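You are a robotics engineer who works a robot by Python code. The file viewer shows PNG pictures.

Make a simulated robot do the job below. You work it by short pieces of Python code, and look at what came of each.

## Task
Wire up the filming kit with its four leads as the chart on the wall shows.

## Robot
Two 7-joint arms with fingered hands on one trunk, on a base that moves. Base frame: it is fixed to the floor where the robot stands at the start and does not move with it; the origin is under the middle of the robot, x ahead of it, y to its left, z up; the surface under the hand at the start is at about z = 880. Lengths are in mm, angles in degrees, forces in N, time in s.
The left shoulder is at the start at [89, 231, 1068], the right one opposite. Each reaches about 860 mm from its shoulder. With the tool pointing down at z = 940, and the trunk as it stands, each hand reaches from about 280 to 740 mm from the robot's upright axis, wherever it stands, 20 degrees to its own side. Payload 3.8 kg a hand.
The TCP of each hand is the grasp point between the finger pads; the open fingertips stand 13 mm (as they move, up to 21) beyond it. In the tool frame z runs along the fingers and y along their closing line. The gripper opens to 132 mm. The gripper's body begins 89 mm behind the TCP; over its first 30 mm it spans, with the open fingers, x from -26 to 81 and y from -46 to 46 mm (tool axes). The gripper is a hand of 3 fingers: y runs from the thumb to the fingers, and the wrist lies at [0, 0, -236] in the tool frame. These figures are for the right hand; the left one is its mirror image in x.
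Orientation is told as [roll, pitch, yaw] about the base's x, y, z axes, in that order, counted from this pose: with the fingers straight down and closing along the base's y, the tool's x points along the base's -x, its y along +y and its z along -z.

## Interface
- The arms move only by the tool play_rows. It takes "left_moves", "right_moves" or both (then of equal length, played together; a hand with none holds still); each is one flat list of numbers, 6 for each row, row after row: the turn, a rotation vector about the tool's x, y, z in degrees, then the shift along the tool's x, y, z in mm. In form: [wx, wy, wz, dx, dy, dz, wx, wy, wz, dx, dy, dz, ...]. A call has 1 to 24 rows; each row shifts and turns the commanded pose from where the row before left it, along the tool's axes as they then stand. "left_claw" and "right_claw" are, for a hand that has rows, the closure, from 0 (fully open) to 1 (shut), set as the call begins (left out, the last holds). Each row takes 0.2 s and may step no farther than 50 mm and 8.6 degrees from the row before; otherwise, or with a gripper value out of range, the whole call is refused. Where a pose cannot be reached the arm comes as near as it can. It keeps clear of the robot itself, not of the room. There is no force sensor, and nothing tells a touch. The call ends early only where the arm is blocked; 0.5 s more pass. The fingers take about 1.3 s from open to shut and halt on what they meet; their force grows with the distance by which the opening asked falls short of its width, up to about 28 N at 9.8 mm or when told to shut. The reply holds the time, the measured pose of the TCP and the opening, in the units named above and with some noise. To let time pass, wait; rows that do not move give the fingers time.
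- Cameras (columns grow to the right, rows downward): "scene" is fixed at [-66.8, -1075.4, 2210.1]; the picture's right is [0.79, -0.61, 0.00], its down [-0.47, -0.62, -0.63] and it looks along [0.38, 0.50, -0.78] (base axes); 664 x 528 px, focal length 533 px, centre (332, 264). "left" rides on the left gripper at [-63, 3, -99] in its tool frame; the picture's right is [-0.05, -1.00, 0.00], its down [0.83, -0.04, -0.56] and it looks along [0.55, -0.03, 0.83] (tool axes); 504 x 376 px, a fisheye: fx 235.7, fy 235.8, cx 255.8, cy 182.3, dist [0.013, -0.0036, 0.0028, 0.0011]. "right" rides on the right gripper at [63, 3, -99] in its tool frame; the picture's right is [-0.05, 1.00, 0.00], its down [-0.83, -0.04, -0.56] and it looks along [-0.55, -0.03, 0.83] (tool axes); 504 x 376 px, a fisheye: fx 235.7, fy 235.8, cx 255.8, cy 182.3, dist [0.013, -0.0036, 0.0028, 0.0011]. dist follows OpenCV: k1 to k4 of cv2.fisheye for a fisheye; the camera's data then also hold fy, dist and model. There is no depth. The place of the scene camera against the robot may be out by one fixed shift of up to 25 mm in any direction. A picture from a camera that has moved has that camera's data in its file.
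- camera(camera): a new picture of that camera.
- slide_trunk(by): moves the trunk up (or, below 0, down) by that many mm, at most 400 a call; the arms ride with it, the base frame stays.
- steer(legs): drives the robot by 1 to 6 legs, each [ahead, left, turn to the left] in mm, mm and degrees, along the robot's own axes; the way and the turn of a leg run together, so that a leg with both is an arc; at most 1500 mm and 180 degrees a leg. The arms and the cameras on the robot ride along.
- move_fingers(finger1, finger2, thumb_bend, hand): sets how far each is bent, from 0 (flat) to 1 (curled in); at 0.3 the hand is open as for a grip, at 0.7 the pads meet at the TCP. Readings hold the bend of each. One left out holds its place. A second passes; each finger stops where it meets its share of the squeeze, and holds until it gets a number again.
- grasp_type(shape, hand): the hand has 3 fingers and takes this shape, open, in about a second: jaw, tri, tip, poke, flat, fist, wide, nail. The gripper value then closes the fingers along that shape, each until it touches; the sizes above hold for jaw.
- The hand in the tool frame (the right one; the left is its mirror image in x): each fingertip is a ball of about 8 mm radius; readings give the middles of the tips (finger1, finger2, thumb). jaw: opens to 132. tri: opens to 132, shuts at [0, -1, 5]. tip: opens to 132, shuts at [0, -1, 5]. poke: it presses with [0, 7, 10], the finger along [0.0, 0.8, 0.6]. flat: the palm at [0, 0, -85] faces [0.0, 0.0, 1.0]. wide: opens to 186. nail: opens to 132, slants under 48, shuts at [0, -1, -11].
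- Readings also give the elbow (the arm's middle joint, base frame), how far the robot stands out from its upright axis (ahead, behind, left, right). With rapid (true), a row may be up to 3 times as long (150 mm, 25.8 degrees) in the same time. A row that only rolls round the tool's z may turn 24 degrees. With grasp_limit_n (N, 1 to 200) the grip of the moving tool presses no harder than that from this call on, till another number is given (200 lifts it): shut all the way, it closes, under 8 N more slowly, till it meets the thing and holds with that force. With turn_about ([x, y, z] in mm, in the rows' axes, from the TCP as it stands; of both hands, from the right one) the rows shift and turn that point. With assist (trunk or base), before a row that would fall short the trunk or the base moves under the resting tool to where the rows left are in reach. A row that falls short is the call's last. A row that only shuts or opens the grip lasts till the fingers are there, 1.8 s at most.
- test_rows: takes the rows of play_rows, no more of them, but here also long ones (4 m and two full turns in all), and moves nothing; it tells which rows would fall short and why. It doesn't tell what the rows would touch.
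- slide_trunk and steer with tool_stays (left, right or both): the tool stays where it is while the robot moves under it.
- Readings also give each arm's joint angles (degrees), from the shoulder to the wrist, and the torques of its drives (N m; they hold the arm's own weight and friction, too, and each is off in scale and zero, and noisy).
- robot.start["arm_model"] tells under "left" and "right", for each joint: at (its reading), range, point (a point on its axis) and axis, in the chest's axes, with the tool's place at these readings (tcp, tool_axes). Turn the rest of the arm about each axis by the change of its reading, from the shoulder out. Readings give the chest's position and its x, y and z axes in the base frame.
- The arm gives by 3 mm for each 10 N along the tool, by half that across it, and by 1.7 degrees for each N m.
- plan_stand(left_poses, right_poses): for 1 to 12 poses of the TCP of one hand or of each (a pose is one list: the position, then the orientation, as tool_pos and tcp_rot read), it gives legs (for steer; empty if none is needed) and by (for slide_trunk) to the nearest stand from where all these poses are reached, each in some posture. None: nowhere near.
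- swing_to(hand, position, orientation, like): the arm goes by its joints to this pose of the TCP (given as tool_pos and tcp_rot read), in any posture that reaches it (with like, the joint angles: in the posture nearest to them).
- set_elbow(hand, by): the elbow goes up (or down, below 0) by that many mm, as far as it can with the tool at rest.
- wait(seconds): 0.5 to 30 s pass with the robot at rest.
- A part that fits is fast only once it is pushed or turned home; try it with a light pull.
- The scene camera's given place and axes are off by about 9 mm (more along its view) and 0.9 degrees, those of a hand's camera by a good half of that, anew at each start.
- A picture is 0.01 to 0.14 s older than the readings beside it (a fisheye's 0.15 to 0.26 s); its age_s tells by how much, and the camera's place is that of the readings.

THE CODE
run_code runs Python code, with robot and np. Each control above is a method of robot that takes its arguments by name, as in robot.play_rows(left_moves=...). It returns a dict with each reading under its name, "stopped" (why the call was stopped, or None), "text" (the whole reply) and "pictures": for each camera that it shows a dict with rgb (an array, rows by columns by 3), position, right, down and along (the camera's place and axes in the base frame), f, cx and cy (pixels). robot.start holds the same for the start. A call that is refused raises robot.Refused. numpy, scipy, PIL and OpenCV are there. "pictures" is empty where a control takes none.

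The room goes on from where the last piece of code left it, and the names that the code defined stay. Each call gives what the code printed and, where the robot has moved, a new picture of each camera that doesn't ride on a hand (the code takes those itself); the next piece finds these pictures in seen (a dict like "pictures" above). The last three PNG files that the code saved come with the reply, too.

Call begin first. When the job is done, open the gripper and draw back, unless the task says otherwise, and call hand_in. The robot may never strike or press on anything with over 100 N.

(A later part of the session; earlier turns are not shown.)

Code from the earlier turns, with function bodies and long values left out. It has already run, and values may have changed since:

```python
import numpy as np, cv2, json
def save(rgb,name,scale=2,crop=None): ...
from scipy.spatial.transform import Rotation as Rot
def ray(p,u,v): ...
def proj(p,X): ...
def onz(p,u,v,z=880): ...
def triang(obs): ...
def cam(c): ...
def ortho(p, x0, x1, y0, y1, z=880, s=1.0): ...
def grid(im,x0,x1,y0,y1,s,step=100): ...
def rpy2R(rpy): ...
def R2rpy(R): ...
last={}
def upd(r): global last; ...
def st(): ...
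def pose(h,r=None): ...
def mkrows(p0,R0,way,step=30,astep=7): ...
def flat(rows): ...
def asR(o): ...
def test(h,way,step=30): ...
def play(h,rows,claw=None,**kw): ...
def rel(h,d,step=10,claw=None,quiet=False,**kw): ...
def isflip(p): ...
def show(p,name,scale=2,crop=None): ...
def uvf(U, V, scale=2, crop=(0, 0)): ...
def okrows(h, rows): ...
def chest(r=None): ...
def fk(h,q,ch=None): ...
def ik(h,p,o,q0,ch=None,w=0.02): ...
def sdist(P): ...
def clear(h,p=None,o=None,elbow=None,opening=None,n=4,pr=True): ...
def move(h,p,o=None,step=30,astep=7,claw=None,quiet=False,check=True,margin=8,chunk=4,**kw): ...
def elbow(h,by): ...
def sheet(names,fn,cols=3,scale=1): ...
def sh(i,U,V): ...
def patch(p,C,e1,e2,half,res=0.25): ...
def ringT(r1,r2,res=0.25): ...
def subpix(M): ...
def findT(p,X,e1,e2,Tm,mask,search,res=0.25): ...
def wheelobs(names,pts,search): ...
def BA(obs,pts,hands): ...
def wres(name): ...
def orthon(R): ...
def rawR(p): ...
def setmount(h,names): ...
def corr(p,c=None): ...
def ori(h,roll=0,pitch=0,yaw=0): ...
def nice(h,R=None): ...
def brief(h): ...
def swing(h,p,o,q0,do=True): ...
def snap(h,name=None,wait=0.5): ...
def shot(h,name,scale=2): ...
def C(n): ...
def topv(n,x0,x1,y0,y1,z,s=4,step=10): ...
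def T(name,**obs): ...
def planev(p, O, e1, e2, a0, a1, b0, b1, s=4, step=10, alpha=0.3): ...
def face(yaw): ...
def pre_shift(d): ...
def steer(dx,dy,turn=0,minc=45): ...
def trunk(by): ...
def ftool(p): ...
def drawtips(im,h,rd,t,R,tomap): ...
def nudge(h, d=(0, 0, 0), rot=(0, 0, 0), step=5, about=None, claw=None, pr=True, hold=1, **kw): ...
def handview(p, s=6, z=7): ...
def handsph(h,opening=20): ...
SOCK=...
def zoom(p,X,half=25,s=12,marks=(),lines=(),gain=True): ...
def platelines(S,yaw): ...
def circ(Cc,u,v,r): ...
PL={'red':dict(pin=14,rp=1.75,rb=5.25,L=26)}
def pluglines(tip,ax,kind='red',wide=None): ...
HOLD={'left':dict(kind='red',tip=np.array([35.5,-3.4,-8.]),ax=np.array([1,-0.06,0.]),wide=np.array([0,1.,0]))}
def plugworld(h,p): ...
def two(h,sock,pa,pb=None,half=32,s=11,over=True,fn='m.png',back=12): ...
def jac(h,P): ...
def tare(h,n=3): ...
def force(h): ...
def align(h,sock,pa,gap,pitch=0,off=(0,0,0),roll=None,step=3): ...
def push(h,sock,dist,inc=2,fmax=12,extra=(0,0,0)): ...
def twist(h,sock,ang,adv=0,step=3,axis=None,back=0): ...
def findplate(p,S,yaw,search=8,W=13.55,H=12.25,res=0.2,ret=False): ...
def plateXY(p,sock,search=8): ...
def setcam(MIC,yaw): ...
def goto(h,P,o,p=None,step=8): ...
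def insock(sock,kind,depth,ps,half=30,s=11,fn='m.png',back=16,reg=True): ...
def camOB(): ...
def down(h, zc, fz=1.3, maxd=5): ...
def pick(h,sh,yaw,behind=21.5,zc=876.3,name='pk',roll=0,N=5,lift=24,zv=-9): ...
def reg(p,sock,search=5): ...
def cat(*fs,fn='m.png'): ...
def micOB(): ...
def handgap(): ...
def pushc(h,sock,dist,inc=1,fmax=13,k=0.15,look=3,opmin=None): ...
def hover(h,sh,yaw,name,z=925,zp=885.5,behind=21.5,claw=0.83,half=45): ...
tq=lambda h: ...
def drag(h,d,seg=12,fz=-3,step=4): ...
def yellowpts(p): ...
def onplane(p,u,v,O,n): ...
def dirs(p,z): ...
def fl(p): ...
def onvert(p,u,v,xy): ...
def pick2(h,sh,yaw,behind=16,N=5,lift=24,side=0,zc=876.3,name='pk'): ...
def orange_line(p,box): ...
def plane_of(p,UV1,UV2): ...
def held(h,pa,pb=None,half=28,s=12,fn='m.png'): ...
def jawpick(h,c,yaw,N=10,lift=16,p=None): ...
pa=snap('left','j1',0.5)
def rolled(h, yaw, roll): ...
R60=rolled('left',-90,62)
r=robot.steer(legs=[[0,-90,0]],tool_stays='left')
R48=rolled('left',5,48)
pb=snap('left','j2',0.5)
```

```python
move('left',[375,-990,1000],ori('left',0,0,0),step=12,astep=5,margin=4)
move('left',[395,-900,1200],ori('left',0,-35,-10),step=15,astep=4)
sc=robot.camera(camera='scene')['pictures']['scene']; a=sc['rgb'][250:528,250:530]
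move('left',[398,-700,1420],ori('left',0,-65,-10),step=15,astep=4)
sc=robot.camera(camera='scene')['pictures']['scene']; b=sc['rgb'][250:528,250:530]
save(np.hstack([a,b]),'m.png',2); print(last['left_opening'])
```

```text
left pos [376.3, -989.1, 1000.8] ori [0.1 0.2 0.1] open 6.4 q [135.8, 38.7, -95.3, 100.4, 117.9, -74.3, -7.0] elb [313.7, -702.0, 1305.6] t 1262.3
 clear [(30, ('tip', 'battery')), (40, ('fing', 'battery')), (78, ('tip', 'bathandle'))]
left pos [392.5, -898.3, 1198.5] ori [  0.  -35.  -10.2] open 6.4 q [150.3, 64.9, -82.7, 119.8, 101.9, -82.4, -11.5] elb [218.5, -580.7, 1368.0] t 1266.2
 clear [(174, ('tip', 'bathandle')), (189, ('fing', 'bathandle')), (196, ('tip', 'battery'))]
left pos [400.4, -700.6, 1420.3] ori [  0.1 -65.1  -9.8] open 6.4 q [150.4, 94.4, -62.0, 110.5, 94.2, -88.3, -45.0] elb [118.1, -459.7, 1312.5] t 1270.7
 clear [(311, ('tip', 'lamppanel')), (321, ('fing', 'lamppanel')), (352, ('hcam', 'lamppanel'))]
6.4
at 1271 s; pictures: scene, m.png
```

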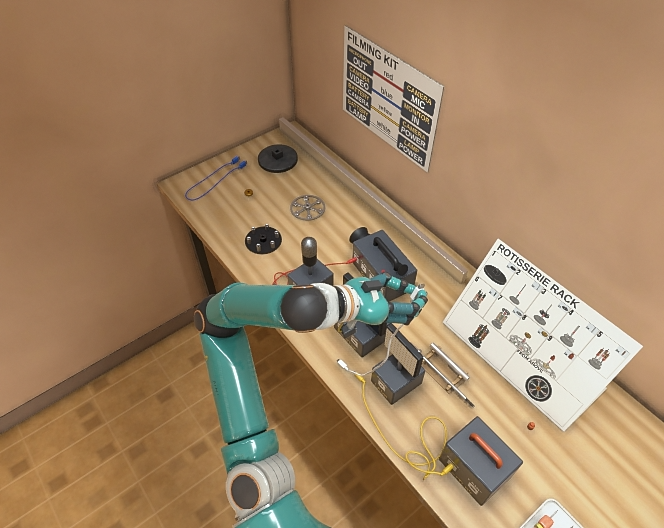

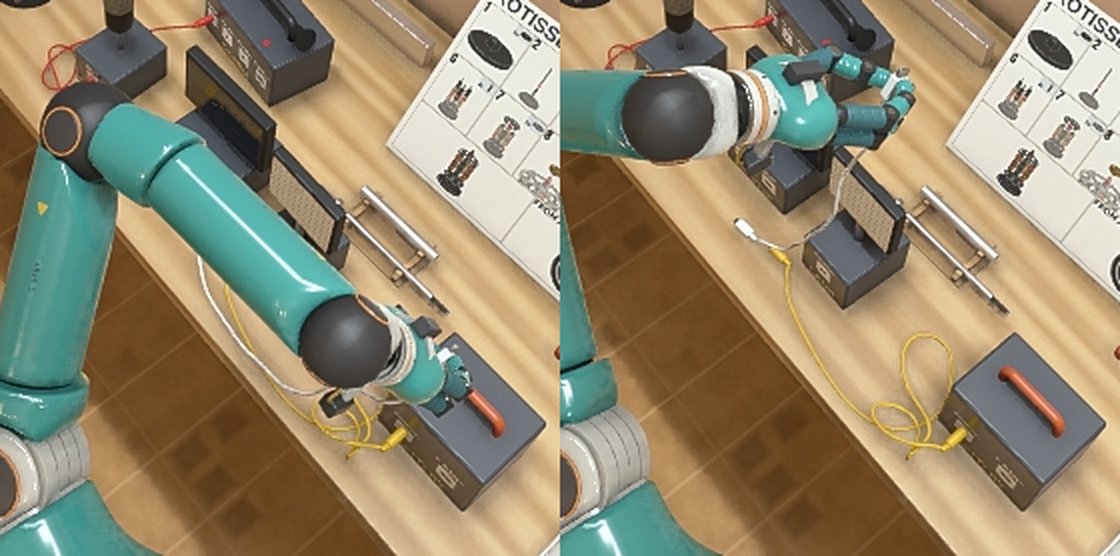

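```python
steer(0,170)
move('left',[395,-515,1560],ori('left',0,-80,-10),step=15,astep=4)
move('left',[395,-365,1555],ori('left',0,-80,-10),step=10,astep=4,chunk=16)
upd(robot.wait(seconds=1.0))
ims=[]
for P,o in (([395,-368,1518],ori('left',0,-80,-10)),([398,-560,1420],ori('left',0,-70,-15)),([400,-760,1290],ori('left',0,-55,-25))):
    move('left',P,o,step=12,astep=3,chunk=12)
    sc=robot.camera(camera='scene')['pictures']['scene']; ims.append(sc['rgb'][260:480,260:440])
save(np.hstack(ims),'m.png',2); print(last['left_opening'])
```

```text
shift clearance [(310, ('tip', 'lamppanel')), (250, ('tip', 'tray'))]
base [-36.2, -793.4, 0.2]
left pos [397.8, -532.6, 1420.1] ori [  0.2 -65.1  -9.8] open 6.4 q [150.4, 94.4, -62.0, 110.5, 94.2, -88.4, -45.0] elb [114.5, -291.4, 1314.2] t 1273.6
right pos [231.5, -1202.1, 1150.5] ori [  0.5 -10.1  20.1] open 88.9 q [130.9, 128.4, -69.2, 124.1, 124.4, -110.8, -77.1] elb [-23.6, -1337.2, 1217.0] t 1273.6
left pos [394.6, -511.5, 1558.9] ori [ -0.1 -79.8  -9.9] open 6.4 q [151.7, 84.9, -50.5, 92.1, 82.8, -90.0, -55.5] elb [142.5, -320.0, 1345.2] t 1276.1
 clear [(356, ('upper', 'mic')), (360, ('forearm', 'mic')), (375, ('upper', 'lamppanel'))]
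left pos [395.9, -367.0, 1556.5] ori [  0.  -79.8 -10. ] open 6.4 q [145.4, 95.7, -45.5, 78.5, 89.3, -87.9, -78.3] elb [111.3, -284.7, 1305.4] t 1279.8
 clear [(355, ('upper', 'mic')), (359, ('forearm', 'mic')), (381, ('upper', 'lamppanel'))]
left pos [394.2, -367.1, 1517.2] ori [ -0.1 -79.8  -9.9] open 6.4 q [137.9, 103.9, -45.5, 88.4, 94.8, -81.0, -75.1] elb [82.4, -264.3, 1279.7] t 1282.2
 clear [(367, ('upper', 'mic')), (371, ('forearm', 'mic')), (383, ('upper', 'lamppanel'))]
left pos [399.3, -560.6, 1422.2] ori [  0.4 -70.5 -15.4] open 6.4 q [139.2, 94.0, -50.6, 115.0, 91.6, -82.3, -43.5] elb [128.4, -286.3, 1302.6] t 1287.2
 clear [(313, ('tip', 'lamppanel')), (321, ('fing', 'lamppanel')), (339, ('upper', 'mic'))]
left pos [400.7, -761.5, 1289.6] ori [ -0.5 -54.9 -24.6] open 6.4 q [139.7, 66.7, -60.0, 121.0, 88.0, -82.4, -21.3] elb [236.6, -394.3, 1339.2] t 1291.7
 clear [(197, ('tip', 'lamppanel')), (203, ('fing', 'lamppanel')), (260, ('hcam', 'lamppanel'))]
6.4
at 1292 s; pictures: scene, m.png
```

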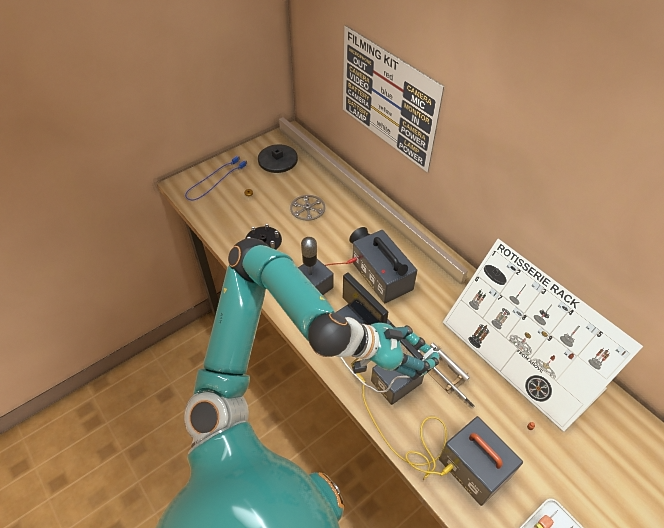

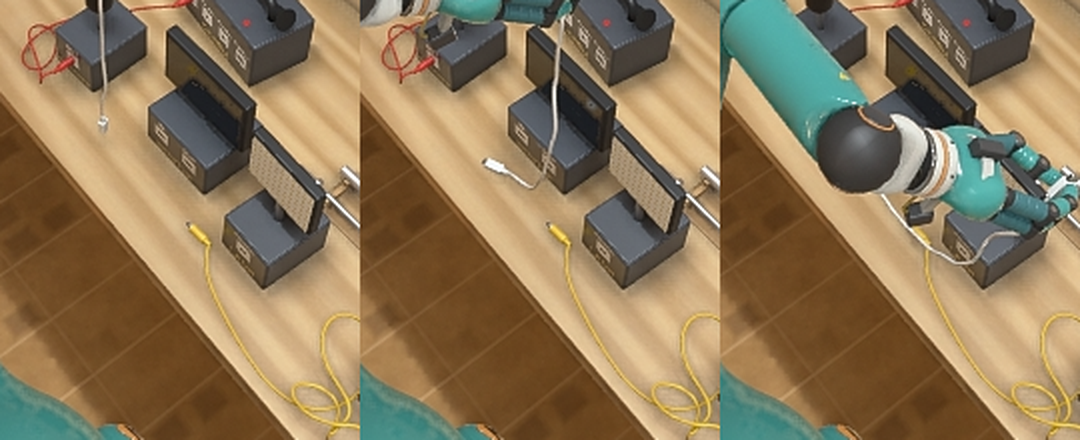

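```python
move('left',[400,-790,1160],ori('left',0,-25,-45),step=12,astep=4)
steer(0,-150)
Rr=rolled('left',-50,50)
print(test('left',[([392,-1005,1030],Rr),([385,-1010,930],Rr)]).split('\n')[0])
move('left',[392,-1005,1030],Rr,step=12,astep=4)
sc=robot.camera(camera='scene')['pictures']['scene']; a=sc['rgb'][300:528,280:530]
move('left',[385,-1012,930],Rr,step=10,astep=4,margin=5); handgap()
sc=robot.camera(camera='scene')['pictures']['scene']; b=sc['rgb'][300:528,280:530]
save(np.hstack([a,b]),'m.png',2); print(last['left_opening'])
pb=snap('left','j2',0.5); show(pb,'a')
```

```text
left pos [399.6, -788.6, 1159.5] ori [  0.2 -24.9 -45. ] open 6.4 q [130.3, 56.6, -65.3, 109.1, 105.6, -83.5, -48.5] elb [290.0, -429.5, 1300.5] t 1294.6
 clear [(101, ('fing', 'lamppanel')), (102, ('tip', 'lamppanel')), (157, ('tip', 'bathandle'))]
shift clearance [(101, ('fing', 'lamppanel')), (250, ('tip', 'tray'))]
base [-34.7, -942.2, 0.2]
left pos [401.6, -941.3, 1160.1] ori [  0.1 -25.1 -45. ] open 6.4 q [130.3, 56.6, -65.3, 109.1, 105.6, -83.5, -48.5] elb [292.4, -584.4, 1295.9] t 1296.9
right pos [232.5, -1351.3, 1151.4] ori [  0.5 -10.1  20.1] open 88.9 q [131.3, 128.4, -68.4, 123.8, 124.8, -111.4, -76.9] elb [-21.9, -1487.7, 1213.1] t 1296.9
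every row is in reach
left pos [391.8, -1001.8, 1030.5] ori [ 50.1   0.2 -49.7] open 6.4 q [148.1, 10.2, -98.7, 93.3, 95.4, -101.3, -35.6] elb [269.3, -850.7, 1310.0] t 1300.4
 clear [(39, ('tip', 'battery')), (56, ('fing', 'battery')), (66, ('tip', 'bathandle'))]
left pos [384.0, -1011.1, 929.7] ori [ 50.2   0.1 -50.3] open 6.4 q [138.7, 1.1, -104.6, 91.0, 89.4, -96.9, -27.8] elb [284.3, -882.5, 1247.6] t 1303.7
 clear [(20, ('fing', 'tray')), (27, ('tip', 'battery')), (29, ('fing', 'battery'))]
hand gap 127
6.4
at 1304 s; pictures: scene, m.png, a.png
```

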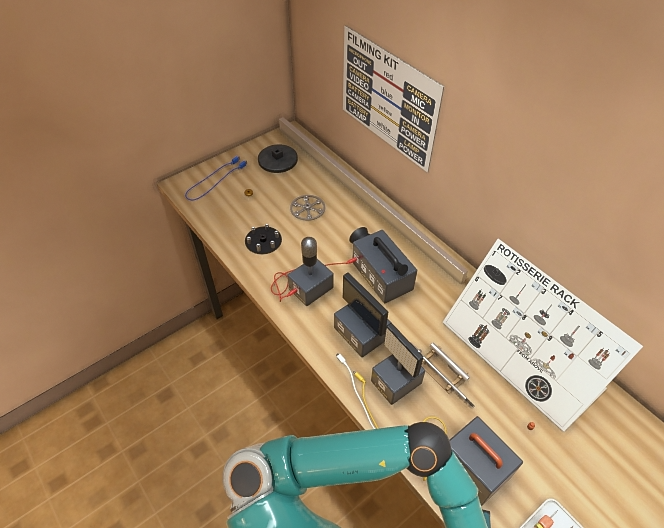

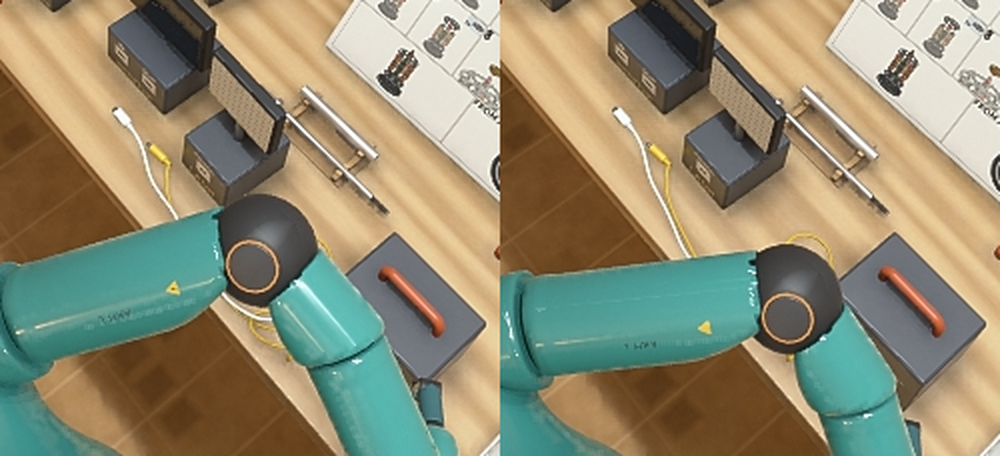

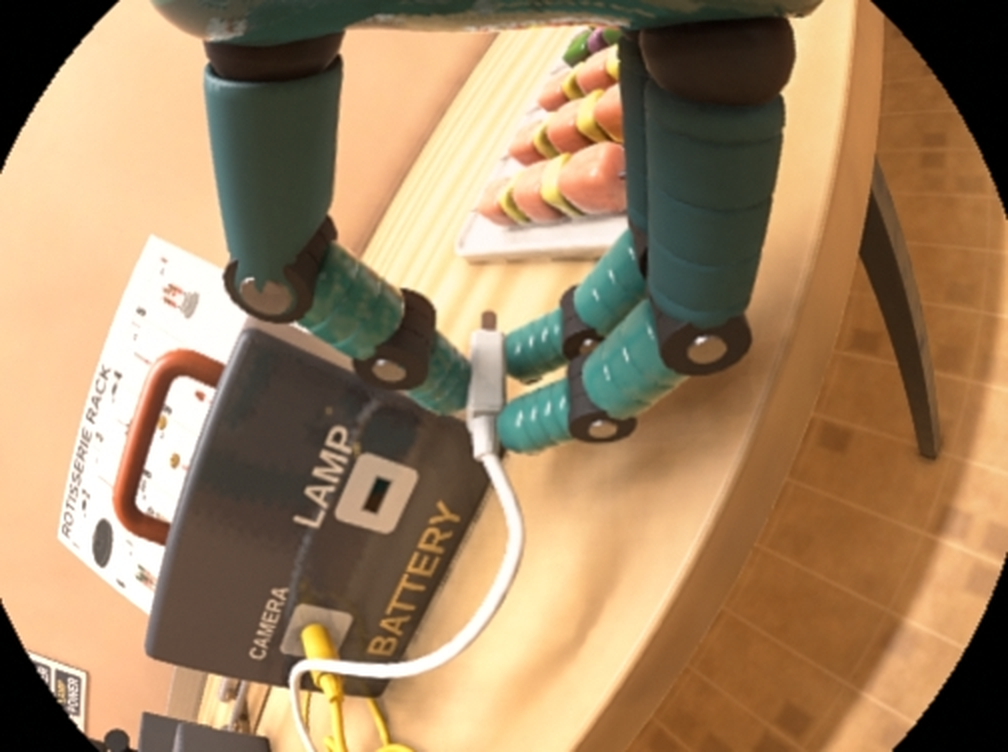

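```python
move('left',[385,-1010,910],Rr,step=6,margin=1)
tare('left')
for i in range(12):
    nudge('left',(0,0,-1.3),pr=False,hold=1); F=force('left')
    if abs(F[2])>1.5: break
print(last['left_tool_pos'],F.round(1))
nudge('left',(0,0,4),pr=False)
nudge('left',claw=0.88,grasp_limit_n=200,hold=3)
pa=snap('left','j1',0.5)
d=-Rr[:,2]; d[2]=0; d/=np.linalg.norm(d)
nudge('left',d*14+np.array([0,0,1]),step=3)
pb=snap('left','j2',0.5)
save(np.hstack([fl(pa),fl(pb)]),'m.png',1)
```

```text
left pos [385.0, -1011.6, 909.1] ori [ 49.7  -0.1 -49.8] open 6.4 q [137.8, -0.5, -107.0, 89.8, 89.6, -94.5, -26.7] elb [282.2, -890.6, 1239.1] t 1305.5
 clear [(15, ('fing', 'tray')), (26, ('tip', 'battery')), (29, ('fing', 'battery'))]
[385.0, -1011.2, 902.6] [ 0.8 -0.  -2.2]
left [384.5, -1010.6, 907.4] [ 49.6   0.  -49.7] op 14.9 tq [12.39, 7.69, 3.99, -2.55, -0.25, -0.51, 0.0] tips [[-12.1, 14.9, 5.1], [12.1, 16.5, 6.1], [-0.2, -17.4, 4.2]]
left [373.9, -1020.9, 907.4] [ 49.6   0.  -49.7] op 14.9 tq [12.55, 7.73, 4.09, -2.32, -0.22, -0.55, 0.02] tips [[-12.1, 14.9, 5.1], [12.1, 16.5, 6.1], [-0.2, -17.4, 4.2]]
at 1314 s; pictures: scene, m.png
```

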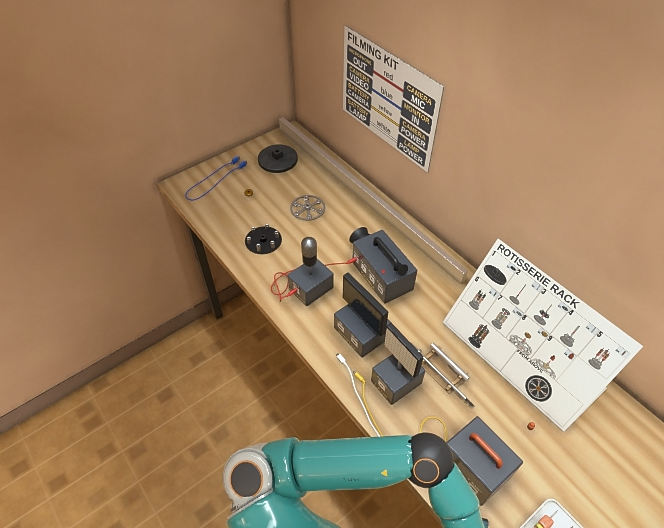

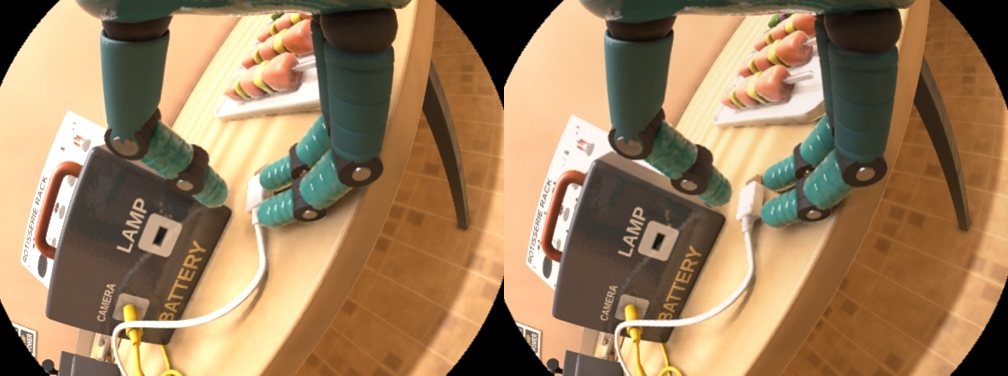

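```python
nudge('left',(-5,-5,35),step=10,pr=False)
move('left',[360,-1010,1010],ori('left',0,0,-40),step=15,astep=6)
upd(robot.grasp_type(shape='nail',hand='left'))
nudge('left',claw=0.8,grasp_limit_n=200,hold=4,pr=False)
move('left',[362,-1005,935],ori('left',0,0,-35),step=15,astep=6,margin=4)
pa=snap('left','w3',0.5); a=topv(pa,330,440,-1060,-940,889,s=7,step=10)
save(a,'m.png',1); print(pa['position'],ftool(pa)[0])
```

```text
left pos [359.7, -1011.1, 1011.6] ori [ -0.1   0.  -40.1] open 15.0 q [128.6, 32.2, -81.0, 96.3, 110.6, -85.1, -39.8] elb [335.1, -711.5, 1262.4] t 1318.6
 clear [(49, ('fing', 'battery')), (49, ('tip', 'battery')), (77, ('fing', 'bathandle'))]
left pos [361.8, -1006.3, 933.6] ori [  0.2   0.1 -35.2] open 27.1 q [122.9, 30.6, -86.8, 99.3, 103.8, -78.0, -32.8] elb [344.4, -711.5, 1227.3] t 1324.3
 clear [(20, ('fing', 'battery')), (34, ('tip', 'battery')), (44, ('fing', 'tray'))]
[ 300.3 -970.2 1035.3] [  362.  -1005.9   933.7]
at 1325 s; pictures: scene, m.png
```

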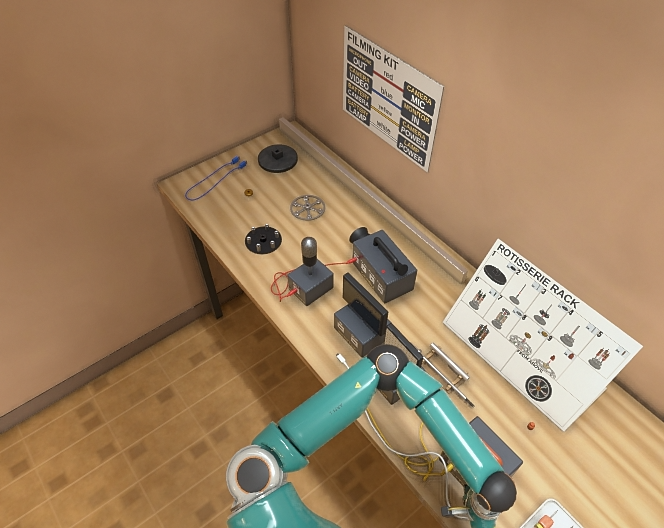

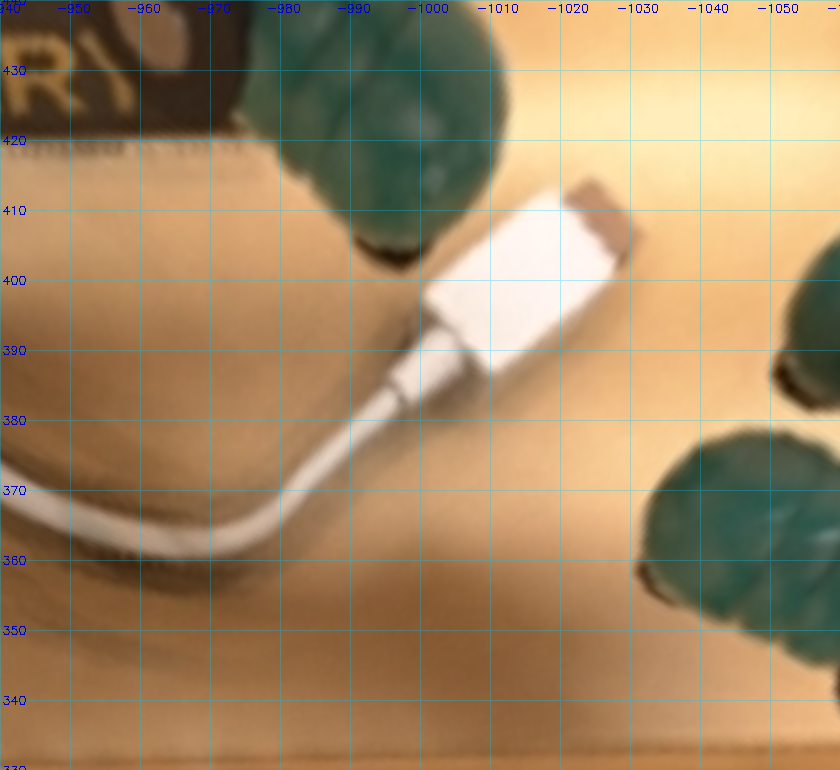

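```python
for yw,pit in ((0,0),(-5,-3),(-10,-4),(-15,-5)):
    print(yw,pit,clear('left',np.array([394,-1015,878.]),ori('left',0,pit,yw),opening=46,n=5,pr=False))
pa=snap('left','w3',0.5)
save(topv(pa,330,480,-1130,-960,892,s=5,step=10),'m.png',1)
```

```text
0 0 [(-1, ('fing', 'tray')), (4, ('body', 'battery')), (10, ('hbox', 'battery')), (12, ('tip', 'tray')), (21, ('fing', 'battery'))]
-5 -3 [(-2, ('fing', 'tray')), (8, ('body', 'battery')), (11, ('tip', 'tray')), (13, ('hbox', 'battery')), (18, ('fing', 'battery'))]
-10 -4 [(-2, ('fing', 'tray')), (8, ('body', 'battery')), (11, ('tip', 'tray')), (14, ('fing', 'battery')), (15, ('hbox', 'battery'))]
-15 -5 [(-1, ('fing', 'tray')), (8, ('body', 'battery')), (9, ('fing', 'battery')), (11, ('tip', 'tray')), (12, ('tip', 'battery'))]
at 1325 s; pictures: scene, m.png
```

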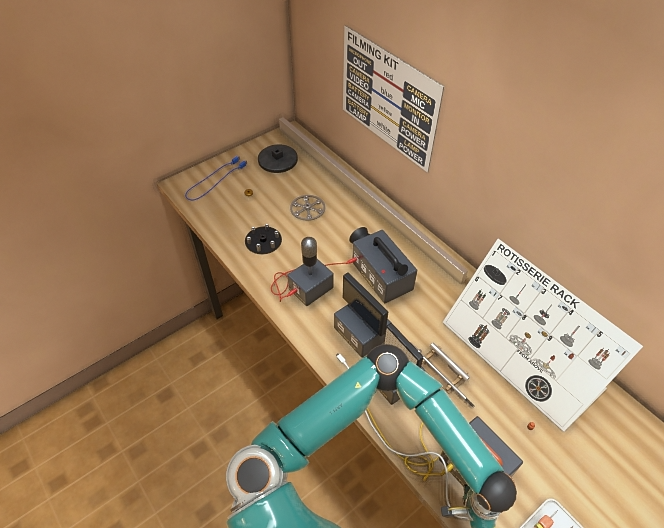

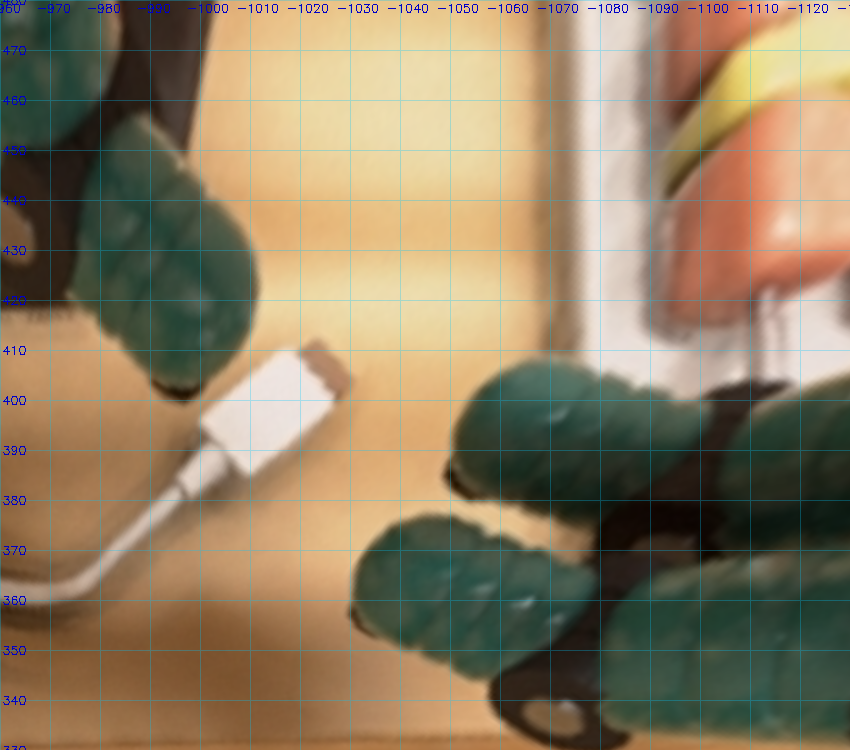

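```python
nudge('left',claw=0.97,grasp_limit_n=10,hold=3,pr=False)
o=ori('left',0,-3,-5)
move('left',[380,-1010,925],o,step=10,margin=3)
move('left',[396,-1012,895],o,step=8,margin=1)
tare('left')
for i in range(12):
    nudge('left',(0,0,-1.2),pr=False,hold=1); F=force('left')
    if abs(F[2])>1.8: break
print(last['left_tool_pos'],F.round(1))
pa=snap('left','w3',0.5)
nudge('left',(-26,14,0),rot=(0,0,12),step=4); print(force('left'))
nudge('left',(0,0,25),step=10,pr=False,claw=0.78,grasp_limit_n=200,hold=3)
pb=snap('left','w4',0.5)
save(np.hstack([topv(p,330,440,-1060,-940,889,s=5,step=10) for p in (pa,pb)]),'m.png',1)
```

```text
left pos [380.8, -1008.7, 925.5] ori [ 0.  -3.5 -4.8] open 3.9 q [124.7, 30.0, -90.2, 98.2, 101.7, -74.7, -2.9] elb [346.4, -719.5, 1231.2] t 1328.8
 clear [(33, ('fing', 'battery')), (35, ('tip', 'battery')), (42, ('fing', 'tray'))]
left pos [395.9, -1011.3, 894.5] ori [-0.1 -2.7 -5. ] open 3.9 q [121.3, 27.8, -92.3, 94.1, 99.8, -72.6, -5.7] elb [347.9, -725.3, 1210.2] t 1330.3
 clear [(10, ('body', 'battery')), (17, ('fing', 'battery')), (19, ('tip', 'battery'))]
[396.1, -1012.3, 886.5] [ 0.2 -0.6 -2.4]
left [371.4, -997.1, 886.9] [-0.2 -2.8  7.1] op 3.8 tq [14.95, 4.58, 5.8, -1.65, 0.07, 0.04, -0.02] tips [[-12.1, 10.0, -11.3], [12.1, 10.3, -10.0], [0.4, -11.2, -12.0]]
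[-0.2  0.1 -1. ]
at 1340 s; pictures: scene, m.png
```

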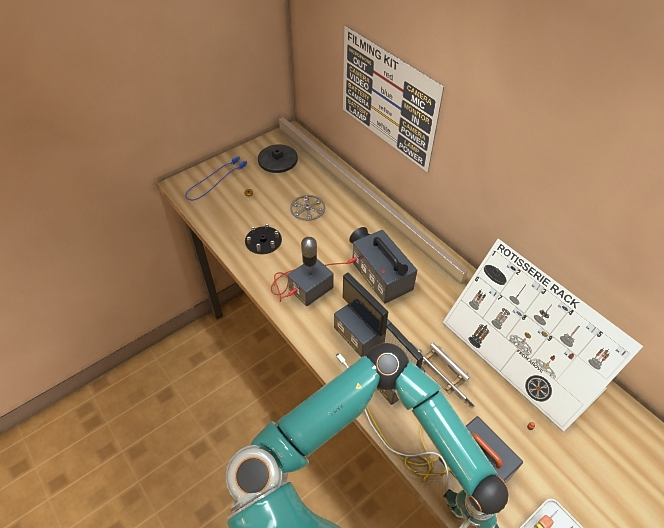

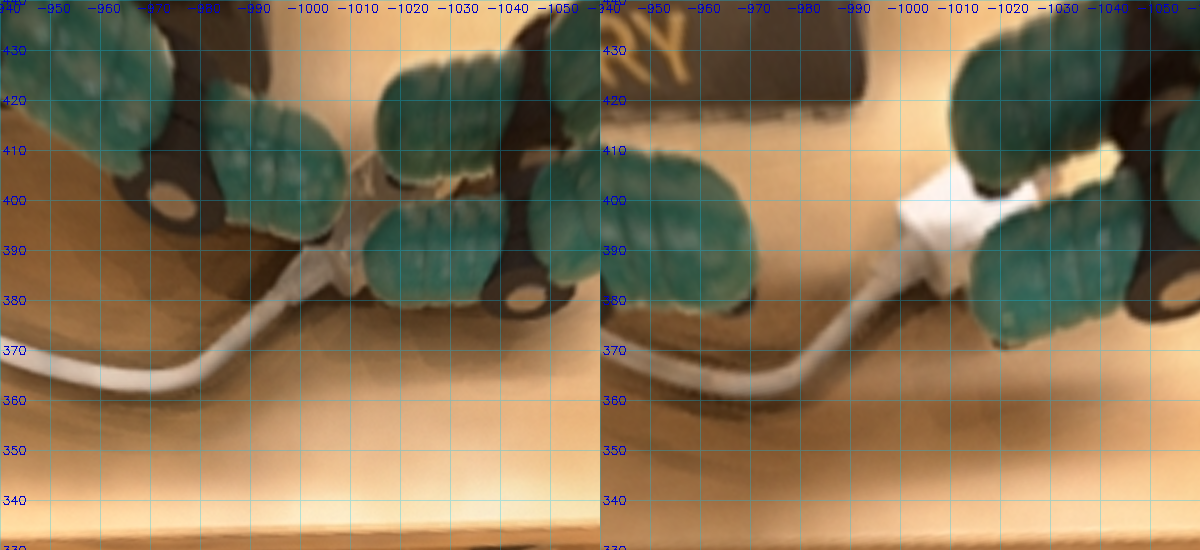

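```python
nudge('left',claw=0.72,grasp_limit_n=200,hold=3,pr=False)
o=ori('left',0,0,-3)
move('left',[386,-1009,900],o,step=8,margin=1)
goto('left',[386,-1009,898],o); tare('left')
goto('left',[386,-1009,880],o,step=5); down('left',876.3)
pa=snap('left','w3',0.5)
nudge('left',claw=1.0,grasp_limit_n=4,hold=6)
pb=snap('left','w4',0.5)
save(np.hstack([handview(p,6,-12) for p in (pa,pb)]),'m.png',1)
```

```text
left pos [387.0, -1010.3, 899.9] ori [ 0.2  0.2 -2.8] open 35.0 q [121.2, 28.2, -90.9, 93.6, 102.8, -74.6, -4.9] elb [351.8, -722.5, 1211.2] t 1342.0
 clear [(14, ('fing', 'tray')), (16, ('body', 'battery')), (22, ('hbox', 'battery'))]
touch [385.2, -1008.8, 877.0] [-0.2 -0.1 -1.9]
left [385.5, -1010.2, 876.4] [-0.1 -0.2 -3.4] op 7.4 tq [14.82, 4.61, 5.76, -1.46, 0.04, 0.01, 0.01] tips [[-12.7, 1.8, -10.5], [12.1, 14.7, -10.5], [-0.3, -18.0, -12.0]]
at 1351 s; pictures: scene, m.png
```

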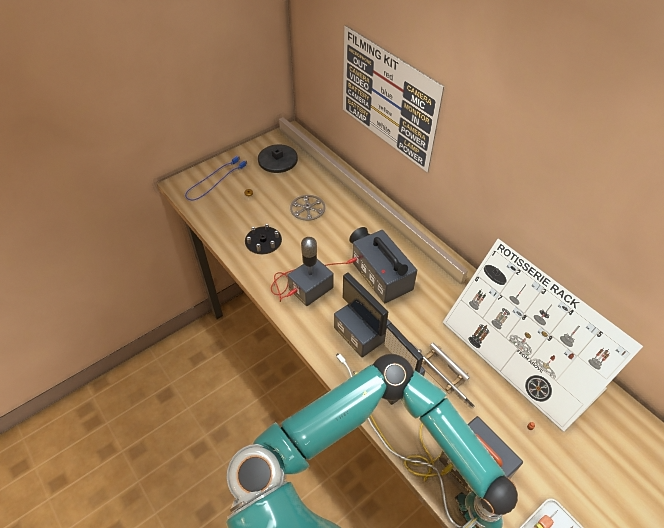

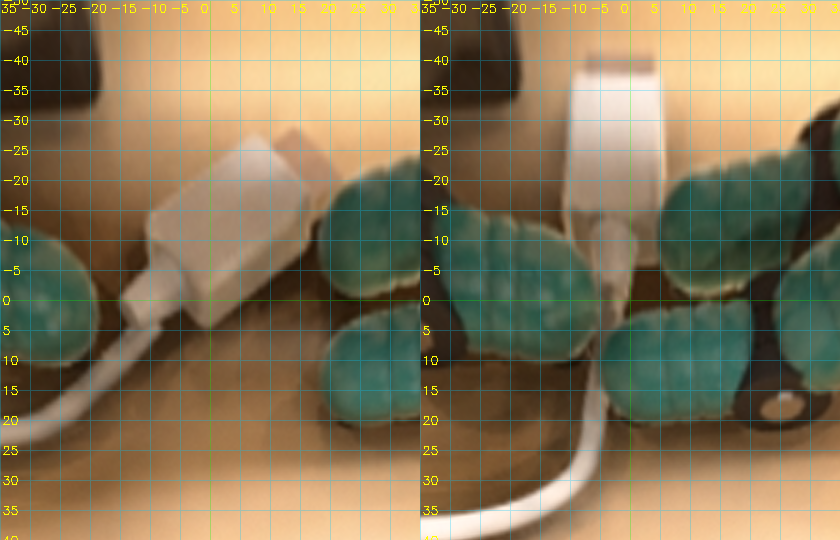

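```python
nudge('left',(-24,8,0.8),step=4)
pa=snap('left','w3',0.5)
nudge('left',claw=0.79,grasp_limit_n=200,hold=4)
pb=snap('left','w4',0.5)
save(np.hstack([handview(p,6,-12) for p in (pa,pb)]),'m.png',1); show(pb,'a')
```

```text
left [362.4, -1003.0, 877.4] [-0.1 -0.3 -3.2] op 0.5 tq [15.29, 4.79, 6.15, -1.51, 0.07, 0.09, -0.01] tips [[-11.8, 2.2, -10.2], [11.8, 9.9, -10.8], [0.1, -12.5, -12.7]]
left [362.5, -1003.1, 877.5] [-0.2 -0.1 -3.2] op 28.2 tq [14.7, 4.92, 5.91, -1.31, 0.05, 0.12, 0.01] tips [[-11.4, 22.1, -11.6], [12.3, 22.3, -11.2], [0.7, -24.3, -10.9]]
at 1356 s; pictures: scene, m.png, a.png
```

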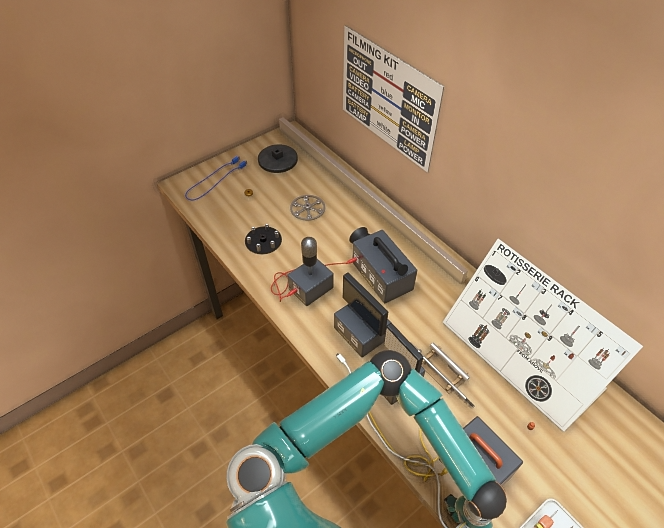

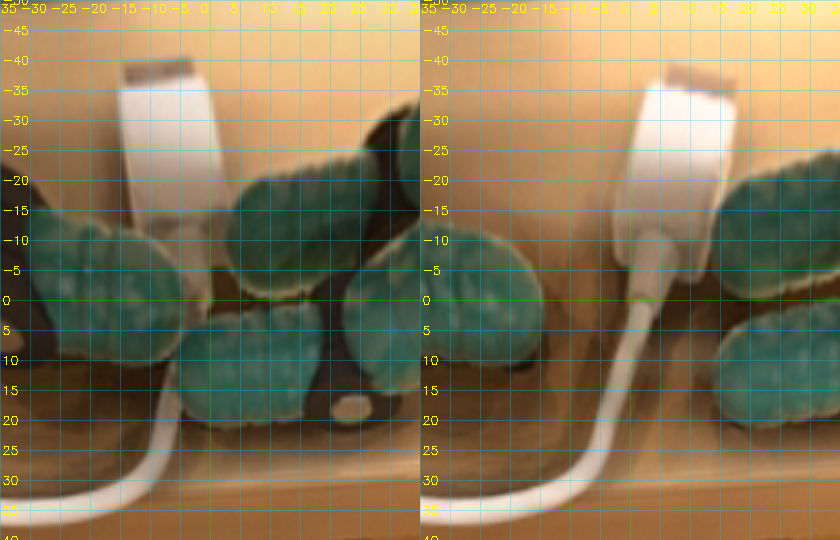

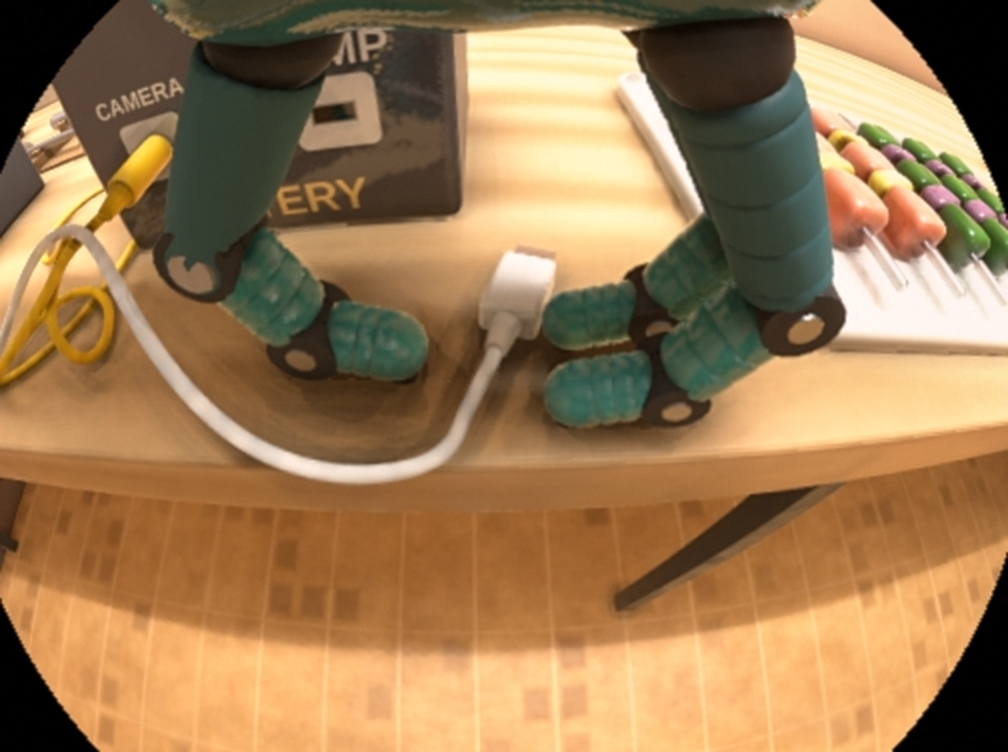

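```python
P,Rl=pose('left')
nudge('left',Rl@np.array([13,6.3,0])*[1,1,0]+[0,0,0.5],rot=(0,0,-10),step=4)
pa=snap('left','w3',0.7)
save(handview(pa,9,-13),'m.png',1)
```

```text
left [373.9, -1009.4, 876.9] [ -0.4   0.2 -13.1] op 28.1 tq [15.09, 5.22, 6.45, -1.45, 0.07, 0.1, -0.02] tips [[-11.4, 22.1, -11.6], [12.3, 22.3, -11.2], [-0.3, -23.1, -12.0]]
at 1358 s; pictures: scene, m.png
```

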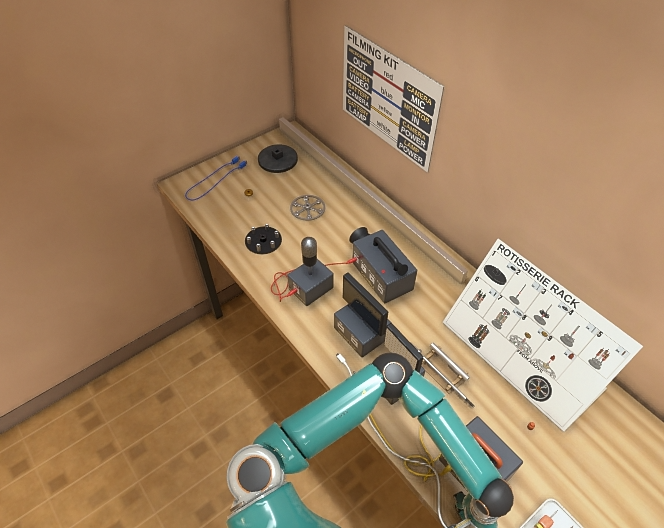

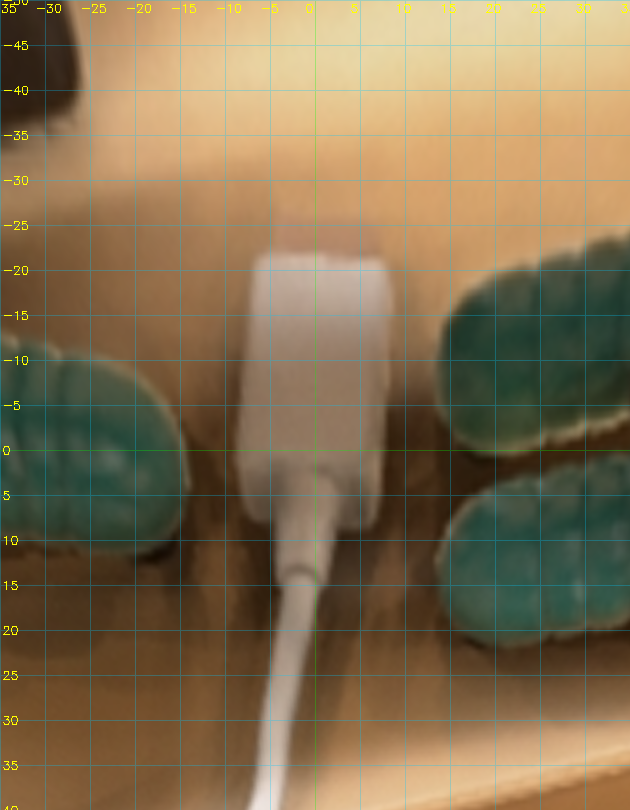

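```python
nudge('left',claw=1.0,grasp_limit_n=7,hold=5)
pa=snap('left','w3',0.5)
nudge('left',(0,4,20),step=7)
pb=snap('left','w4',0.5)
move('left',[372,-985,935],ori('left',0,0,-13),step=8)
pc=snap('left','w5',0.5)
save(np.hstack([handview(p,6,-13) for p in (pa,pb,pc)]),'m.png',1); print(last['left_opening'],last['left_fingertips'])
```

```text
left [373.8, -1009.3, 876.9] [ -0.4   0.2 -13. ] op 8.4 tq [15.12, 4.81, 6.2, -1.44, 0.06, 0.1, 0.0] tips [[-11.8, 7.6, -10.7], [12.4, 12.7, -11.0], [0.5, -16.3, -11.6]]
left [374.3, -1005.5, 898.7] [ -0.4   0.2 -13. ] op 8.3 tq [15.53, 4.63, 6.38, -1.85, 0.11, 0.02, -0.04] tips [[-11.8, 7.6, -10.7], [12.4, 12.7, -11.0], [0.5, -16.3, -11.6]]
left pos [372.1, -984.1, 934.7] ori [  0.   -0.3 -12.9] open 8.3 q [123.3, 34.3, -88.6, 101.4, 104.3, -76.4, -12.7] elb [344.3, -692.8, 1232.9] t 1363.6
 clear [(31, ('fing', 'battery')), (36, ('tip', 'battery')), (49, ('body', 'battery'))]
8.3 [[-11.8, 7.6, -10.7], [12.4, 12.7, -11.0], [0.5, -16.3, -11.6]]
at 1364 s; pictures: scene, m.png
```

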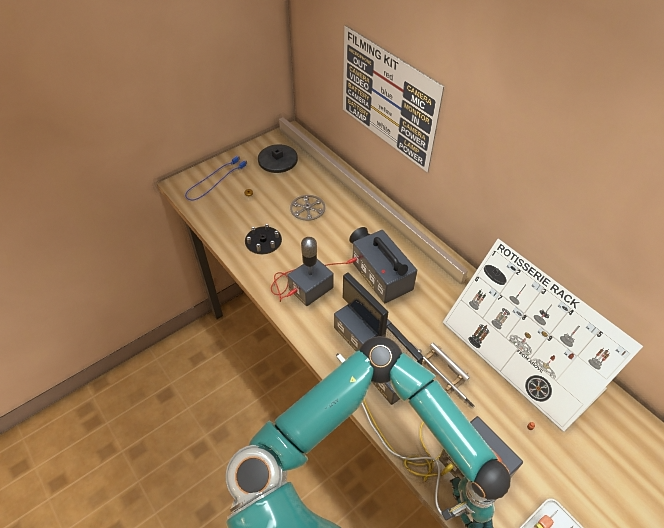

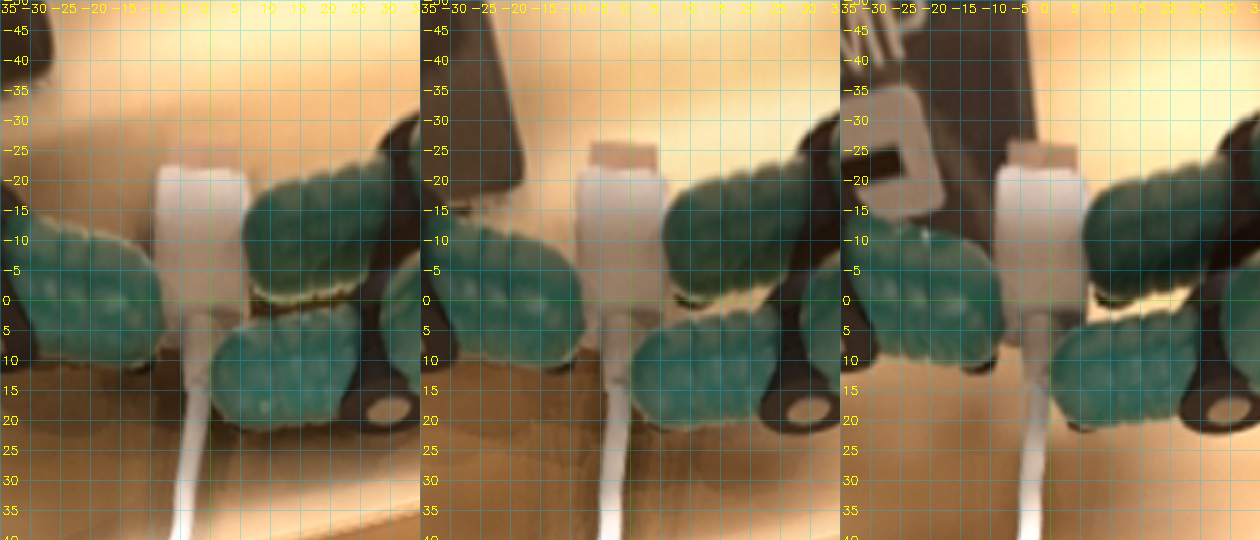

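```python
PL['usba']=dict(pin=9.3,L=26,sh=(12,4.5),bd=(15.7,9.2))
def sethold(h,kind,tip,yaw=0,pitch=0,roll=0):
    # tool frame; yaw>0: to the plug's left, pitch>0 nose down, roll>0 right side down
    sx=1 if h=='left' else -1
    f=np.array([sx,0,0.]); dn=np.array([0,0,1.]); rt=np.cross(dn,f)
    R=Rot.from_rotvec(-np.radians(yaw)*dn).as_matrix()@Rot.from_rotvec(-np.radians(pitch)*rt).as_matrix()@Rot.from_rotvec(np.radians(roll)*f).as_matrix()
    HOLD[h]=dict(kind=kind,tip=np.array(tip,float),ax=R@f,wide=R@rt)
sethold('left','usba',(31.1,-1.0,-6.6),0,7,2); print(HOLD['left'])
move('right',[330,-1200,1050],ori('right',0,-30,70),claw=0.2)
move('right',[395,-1105,945],ori('right',0,-48,90),step=20); handgap()
pa=snap('left','w3',0.5); pr=snap('right','w6',0.5)
held('left',pa,pr,half=24,s=14)
```

```text
{'kind': 'usba', 'tip': array([31.1, -1. , -6.6]), 'ax': array([1. , 0. , 0.1]), 'wide': array([-0.,  1.,  0.])}
right pos [330.2, -1199.3, 1049.3] ori [ -0.1 -29.8  70.1] open 105.5 q [124.4, 115.9, -90.4, 131.5, 125.7, -66.3, -121.5] elb [50.7, -1485.0, 1230.8] t 1366.2
 clear [(125, ('tip', 'tray')), (139, ('fing', 'tray')), (203, ('hcam', 'tray'))]
right pos [396.4, -1104.1, 945.5] ori [ -0.2 -48.3  90.2] open 105.5 q [108.2, 92.4, -100.6, 116.6, 147.9, -42.5, -167.1] elb [179.0, -1457.0, 1210.2] t 1368.3
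 clear [(23, ('tip', 'tray')), (33, ('fing', 'tray')), (46, ('hcam', 'tray'))]
hand gap 50
at 1369 s; pictures: scene, m.png
```

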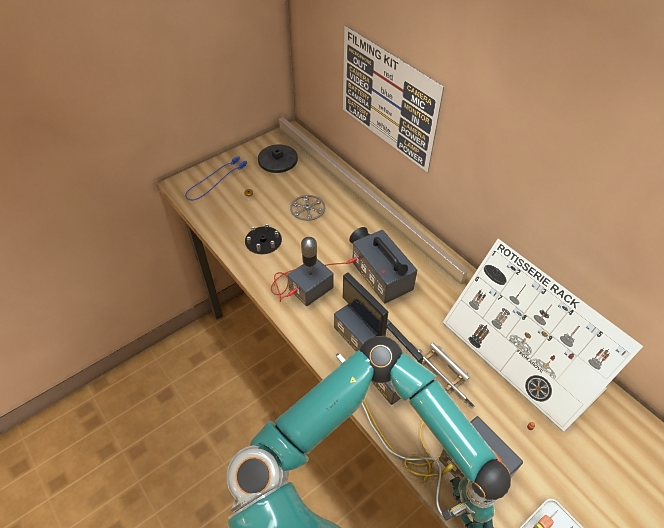

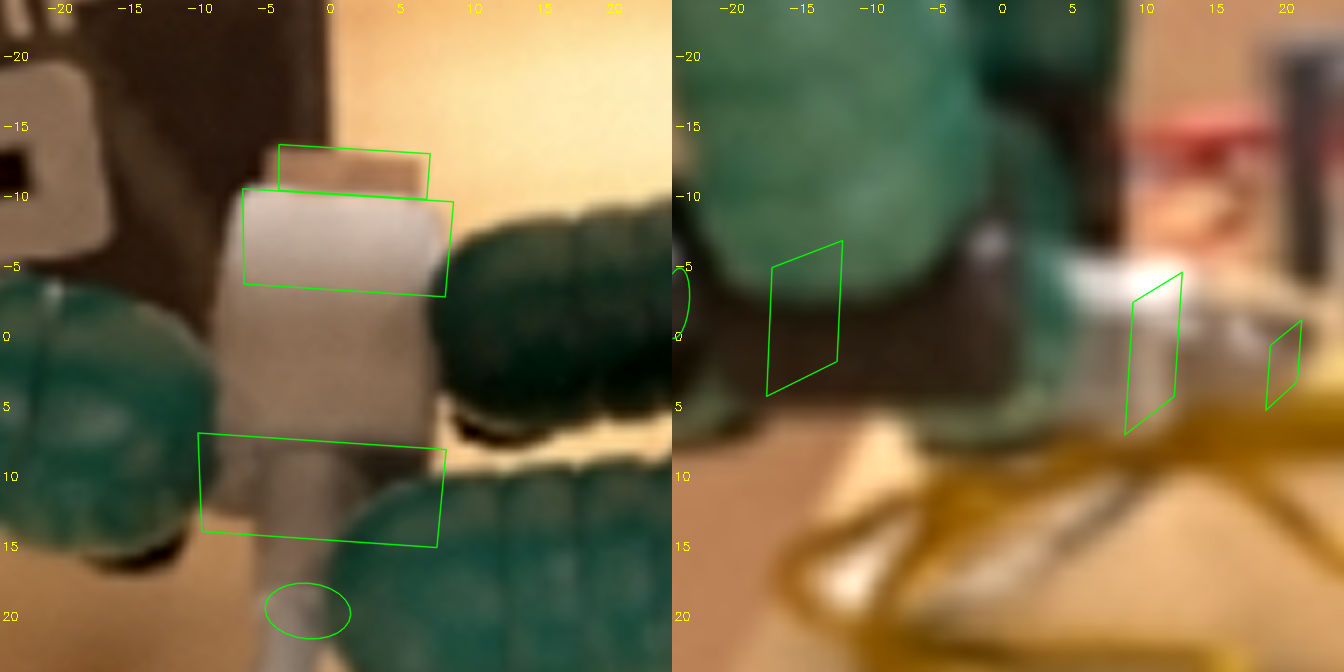

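```python
sethold('left','usba',(31.1,-1.8,-6.8),0,9,1)
SOCK['BLAMP']=(np.array([425.6,-956.4,924.6]),0.5)
def align2(h,sock,p,gap,off=(0,0,0),step=4,pitch=0,roll=0):
    S,yaw=SOCK[sock]; H=HOLD[h]
    n=np.array([np.cos(np.radians(yaw)),np.sin(np.radians(yaw)),0]); rt=np.array([n[1],-n[0],0])
    Wd=np.column_stack([n,rt,np.cross(n,rt)])
    Wd=Rot.from_rotvec(-np.radians(pitch)*rt).as_matrix()@Rot.from_rotvec(np.radians(roll)*n).as_matrix()@Wd
    a=H['ax']/np.linalg.norm(H['ax']); w=H['wide']-a*(H['wide']@a); w/=np.linalg.norm(w)
    Rd=Wd@np.column_stack([a,w,np.cross(a,w)]).T
    Pd=S-n*gap+np.array(off)-Rd@H['tip']
    t,R=ftool(p); rv=np.degrees(Rot.from_matrix(Rd@R.T).as_rotvec())
    print('shift',(Pd-t).round(1),'turn',rv.round(1),'to',Pd.round(1))
    nudge(h,Pd-t,rot=rv,step=step,pr=False)
align2('left','BLAMP',pa,14,step=6)
pa=snap('left','w3',0.6); print(plateXY(pa,'BLAMP'))
align2('left','BLAMP',pa,6)
move('right',[392,-1075,938],ori('right',0,-48,90),step=15); handgap()
pa=snap('left','w3',0.6); pr=snap('right','w6',0.5)
two('left','BLAMP',pa,pr,half=26,s=13); print(last['left_opening'])
```

```text
shift [ 11.4  26.3 -21.5] turn [-2.  -8.7 13.5] to [ 382.  -958.8  913.1]
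BLAMP shift [0.3 1. ] score 4.2 [ 424.  -956.8  924.6]
[ 424.  -956.8  924.6]
shift [ 8.4 -0.2  0.5] turn [ 0.1 -0.   0.2] to [ 390.  -958.7  913.1]
right pos [392.4, -1073.4, 937.3] ori [  0.3 -47.8  89.9] open 105.5 q [106.3, 89.1, -97.1, 119.3, 142.5, -38.5, -159.3] elb [198.0, -1450.5, 1200.2] t 1373.5
 clear [(16, ('tip', 'tray')), (24, ('fing', 'tray')), (39, ('hcam', 'tray'))]
hand gap 50
tip [ 420.7 -955.7  925.2] ax [1.0, 0.015, 0.0]
8.3
at 1375 s; pictures: scene, m.png
```

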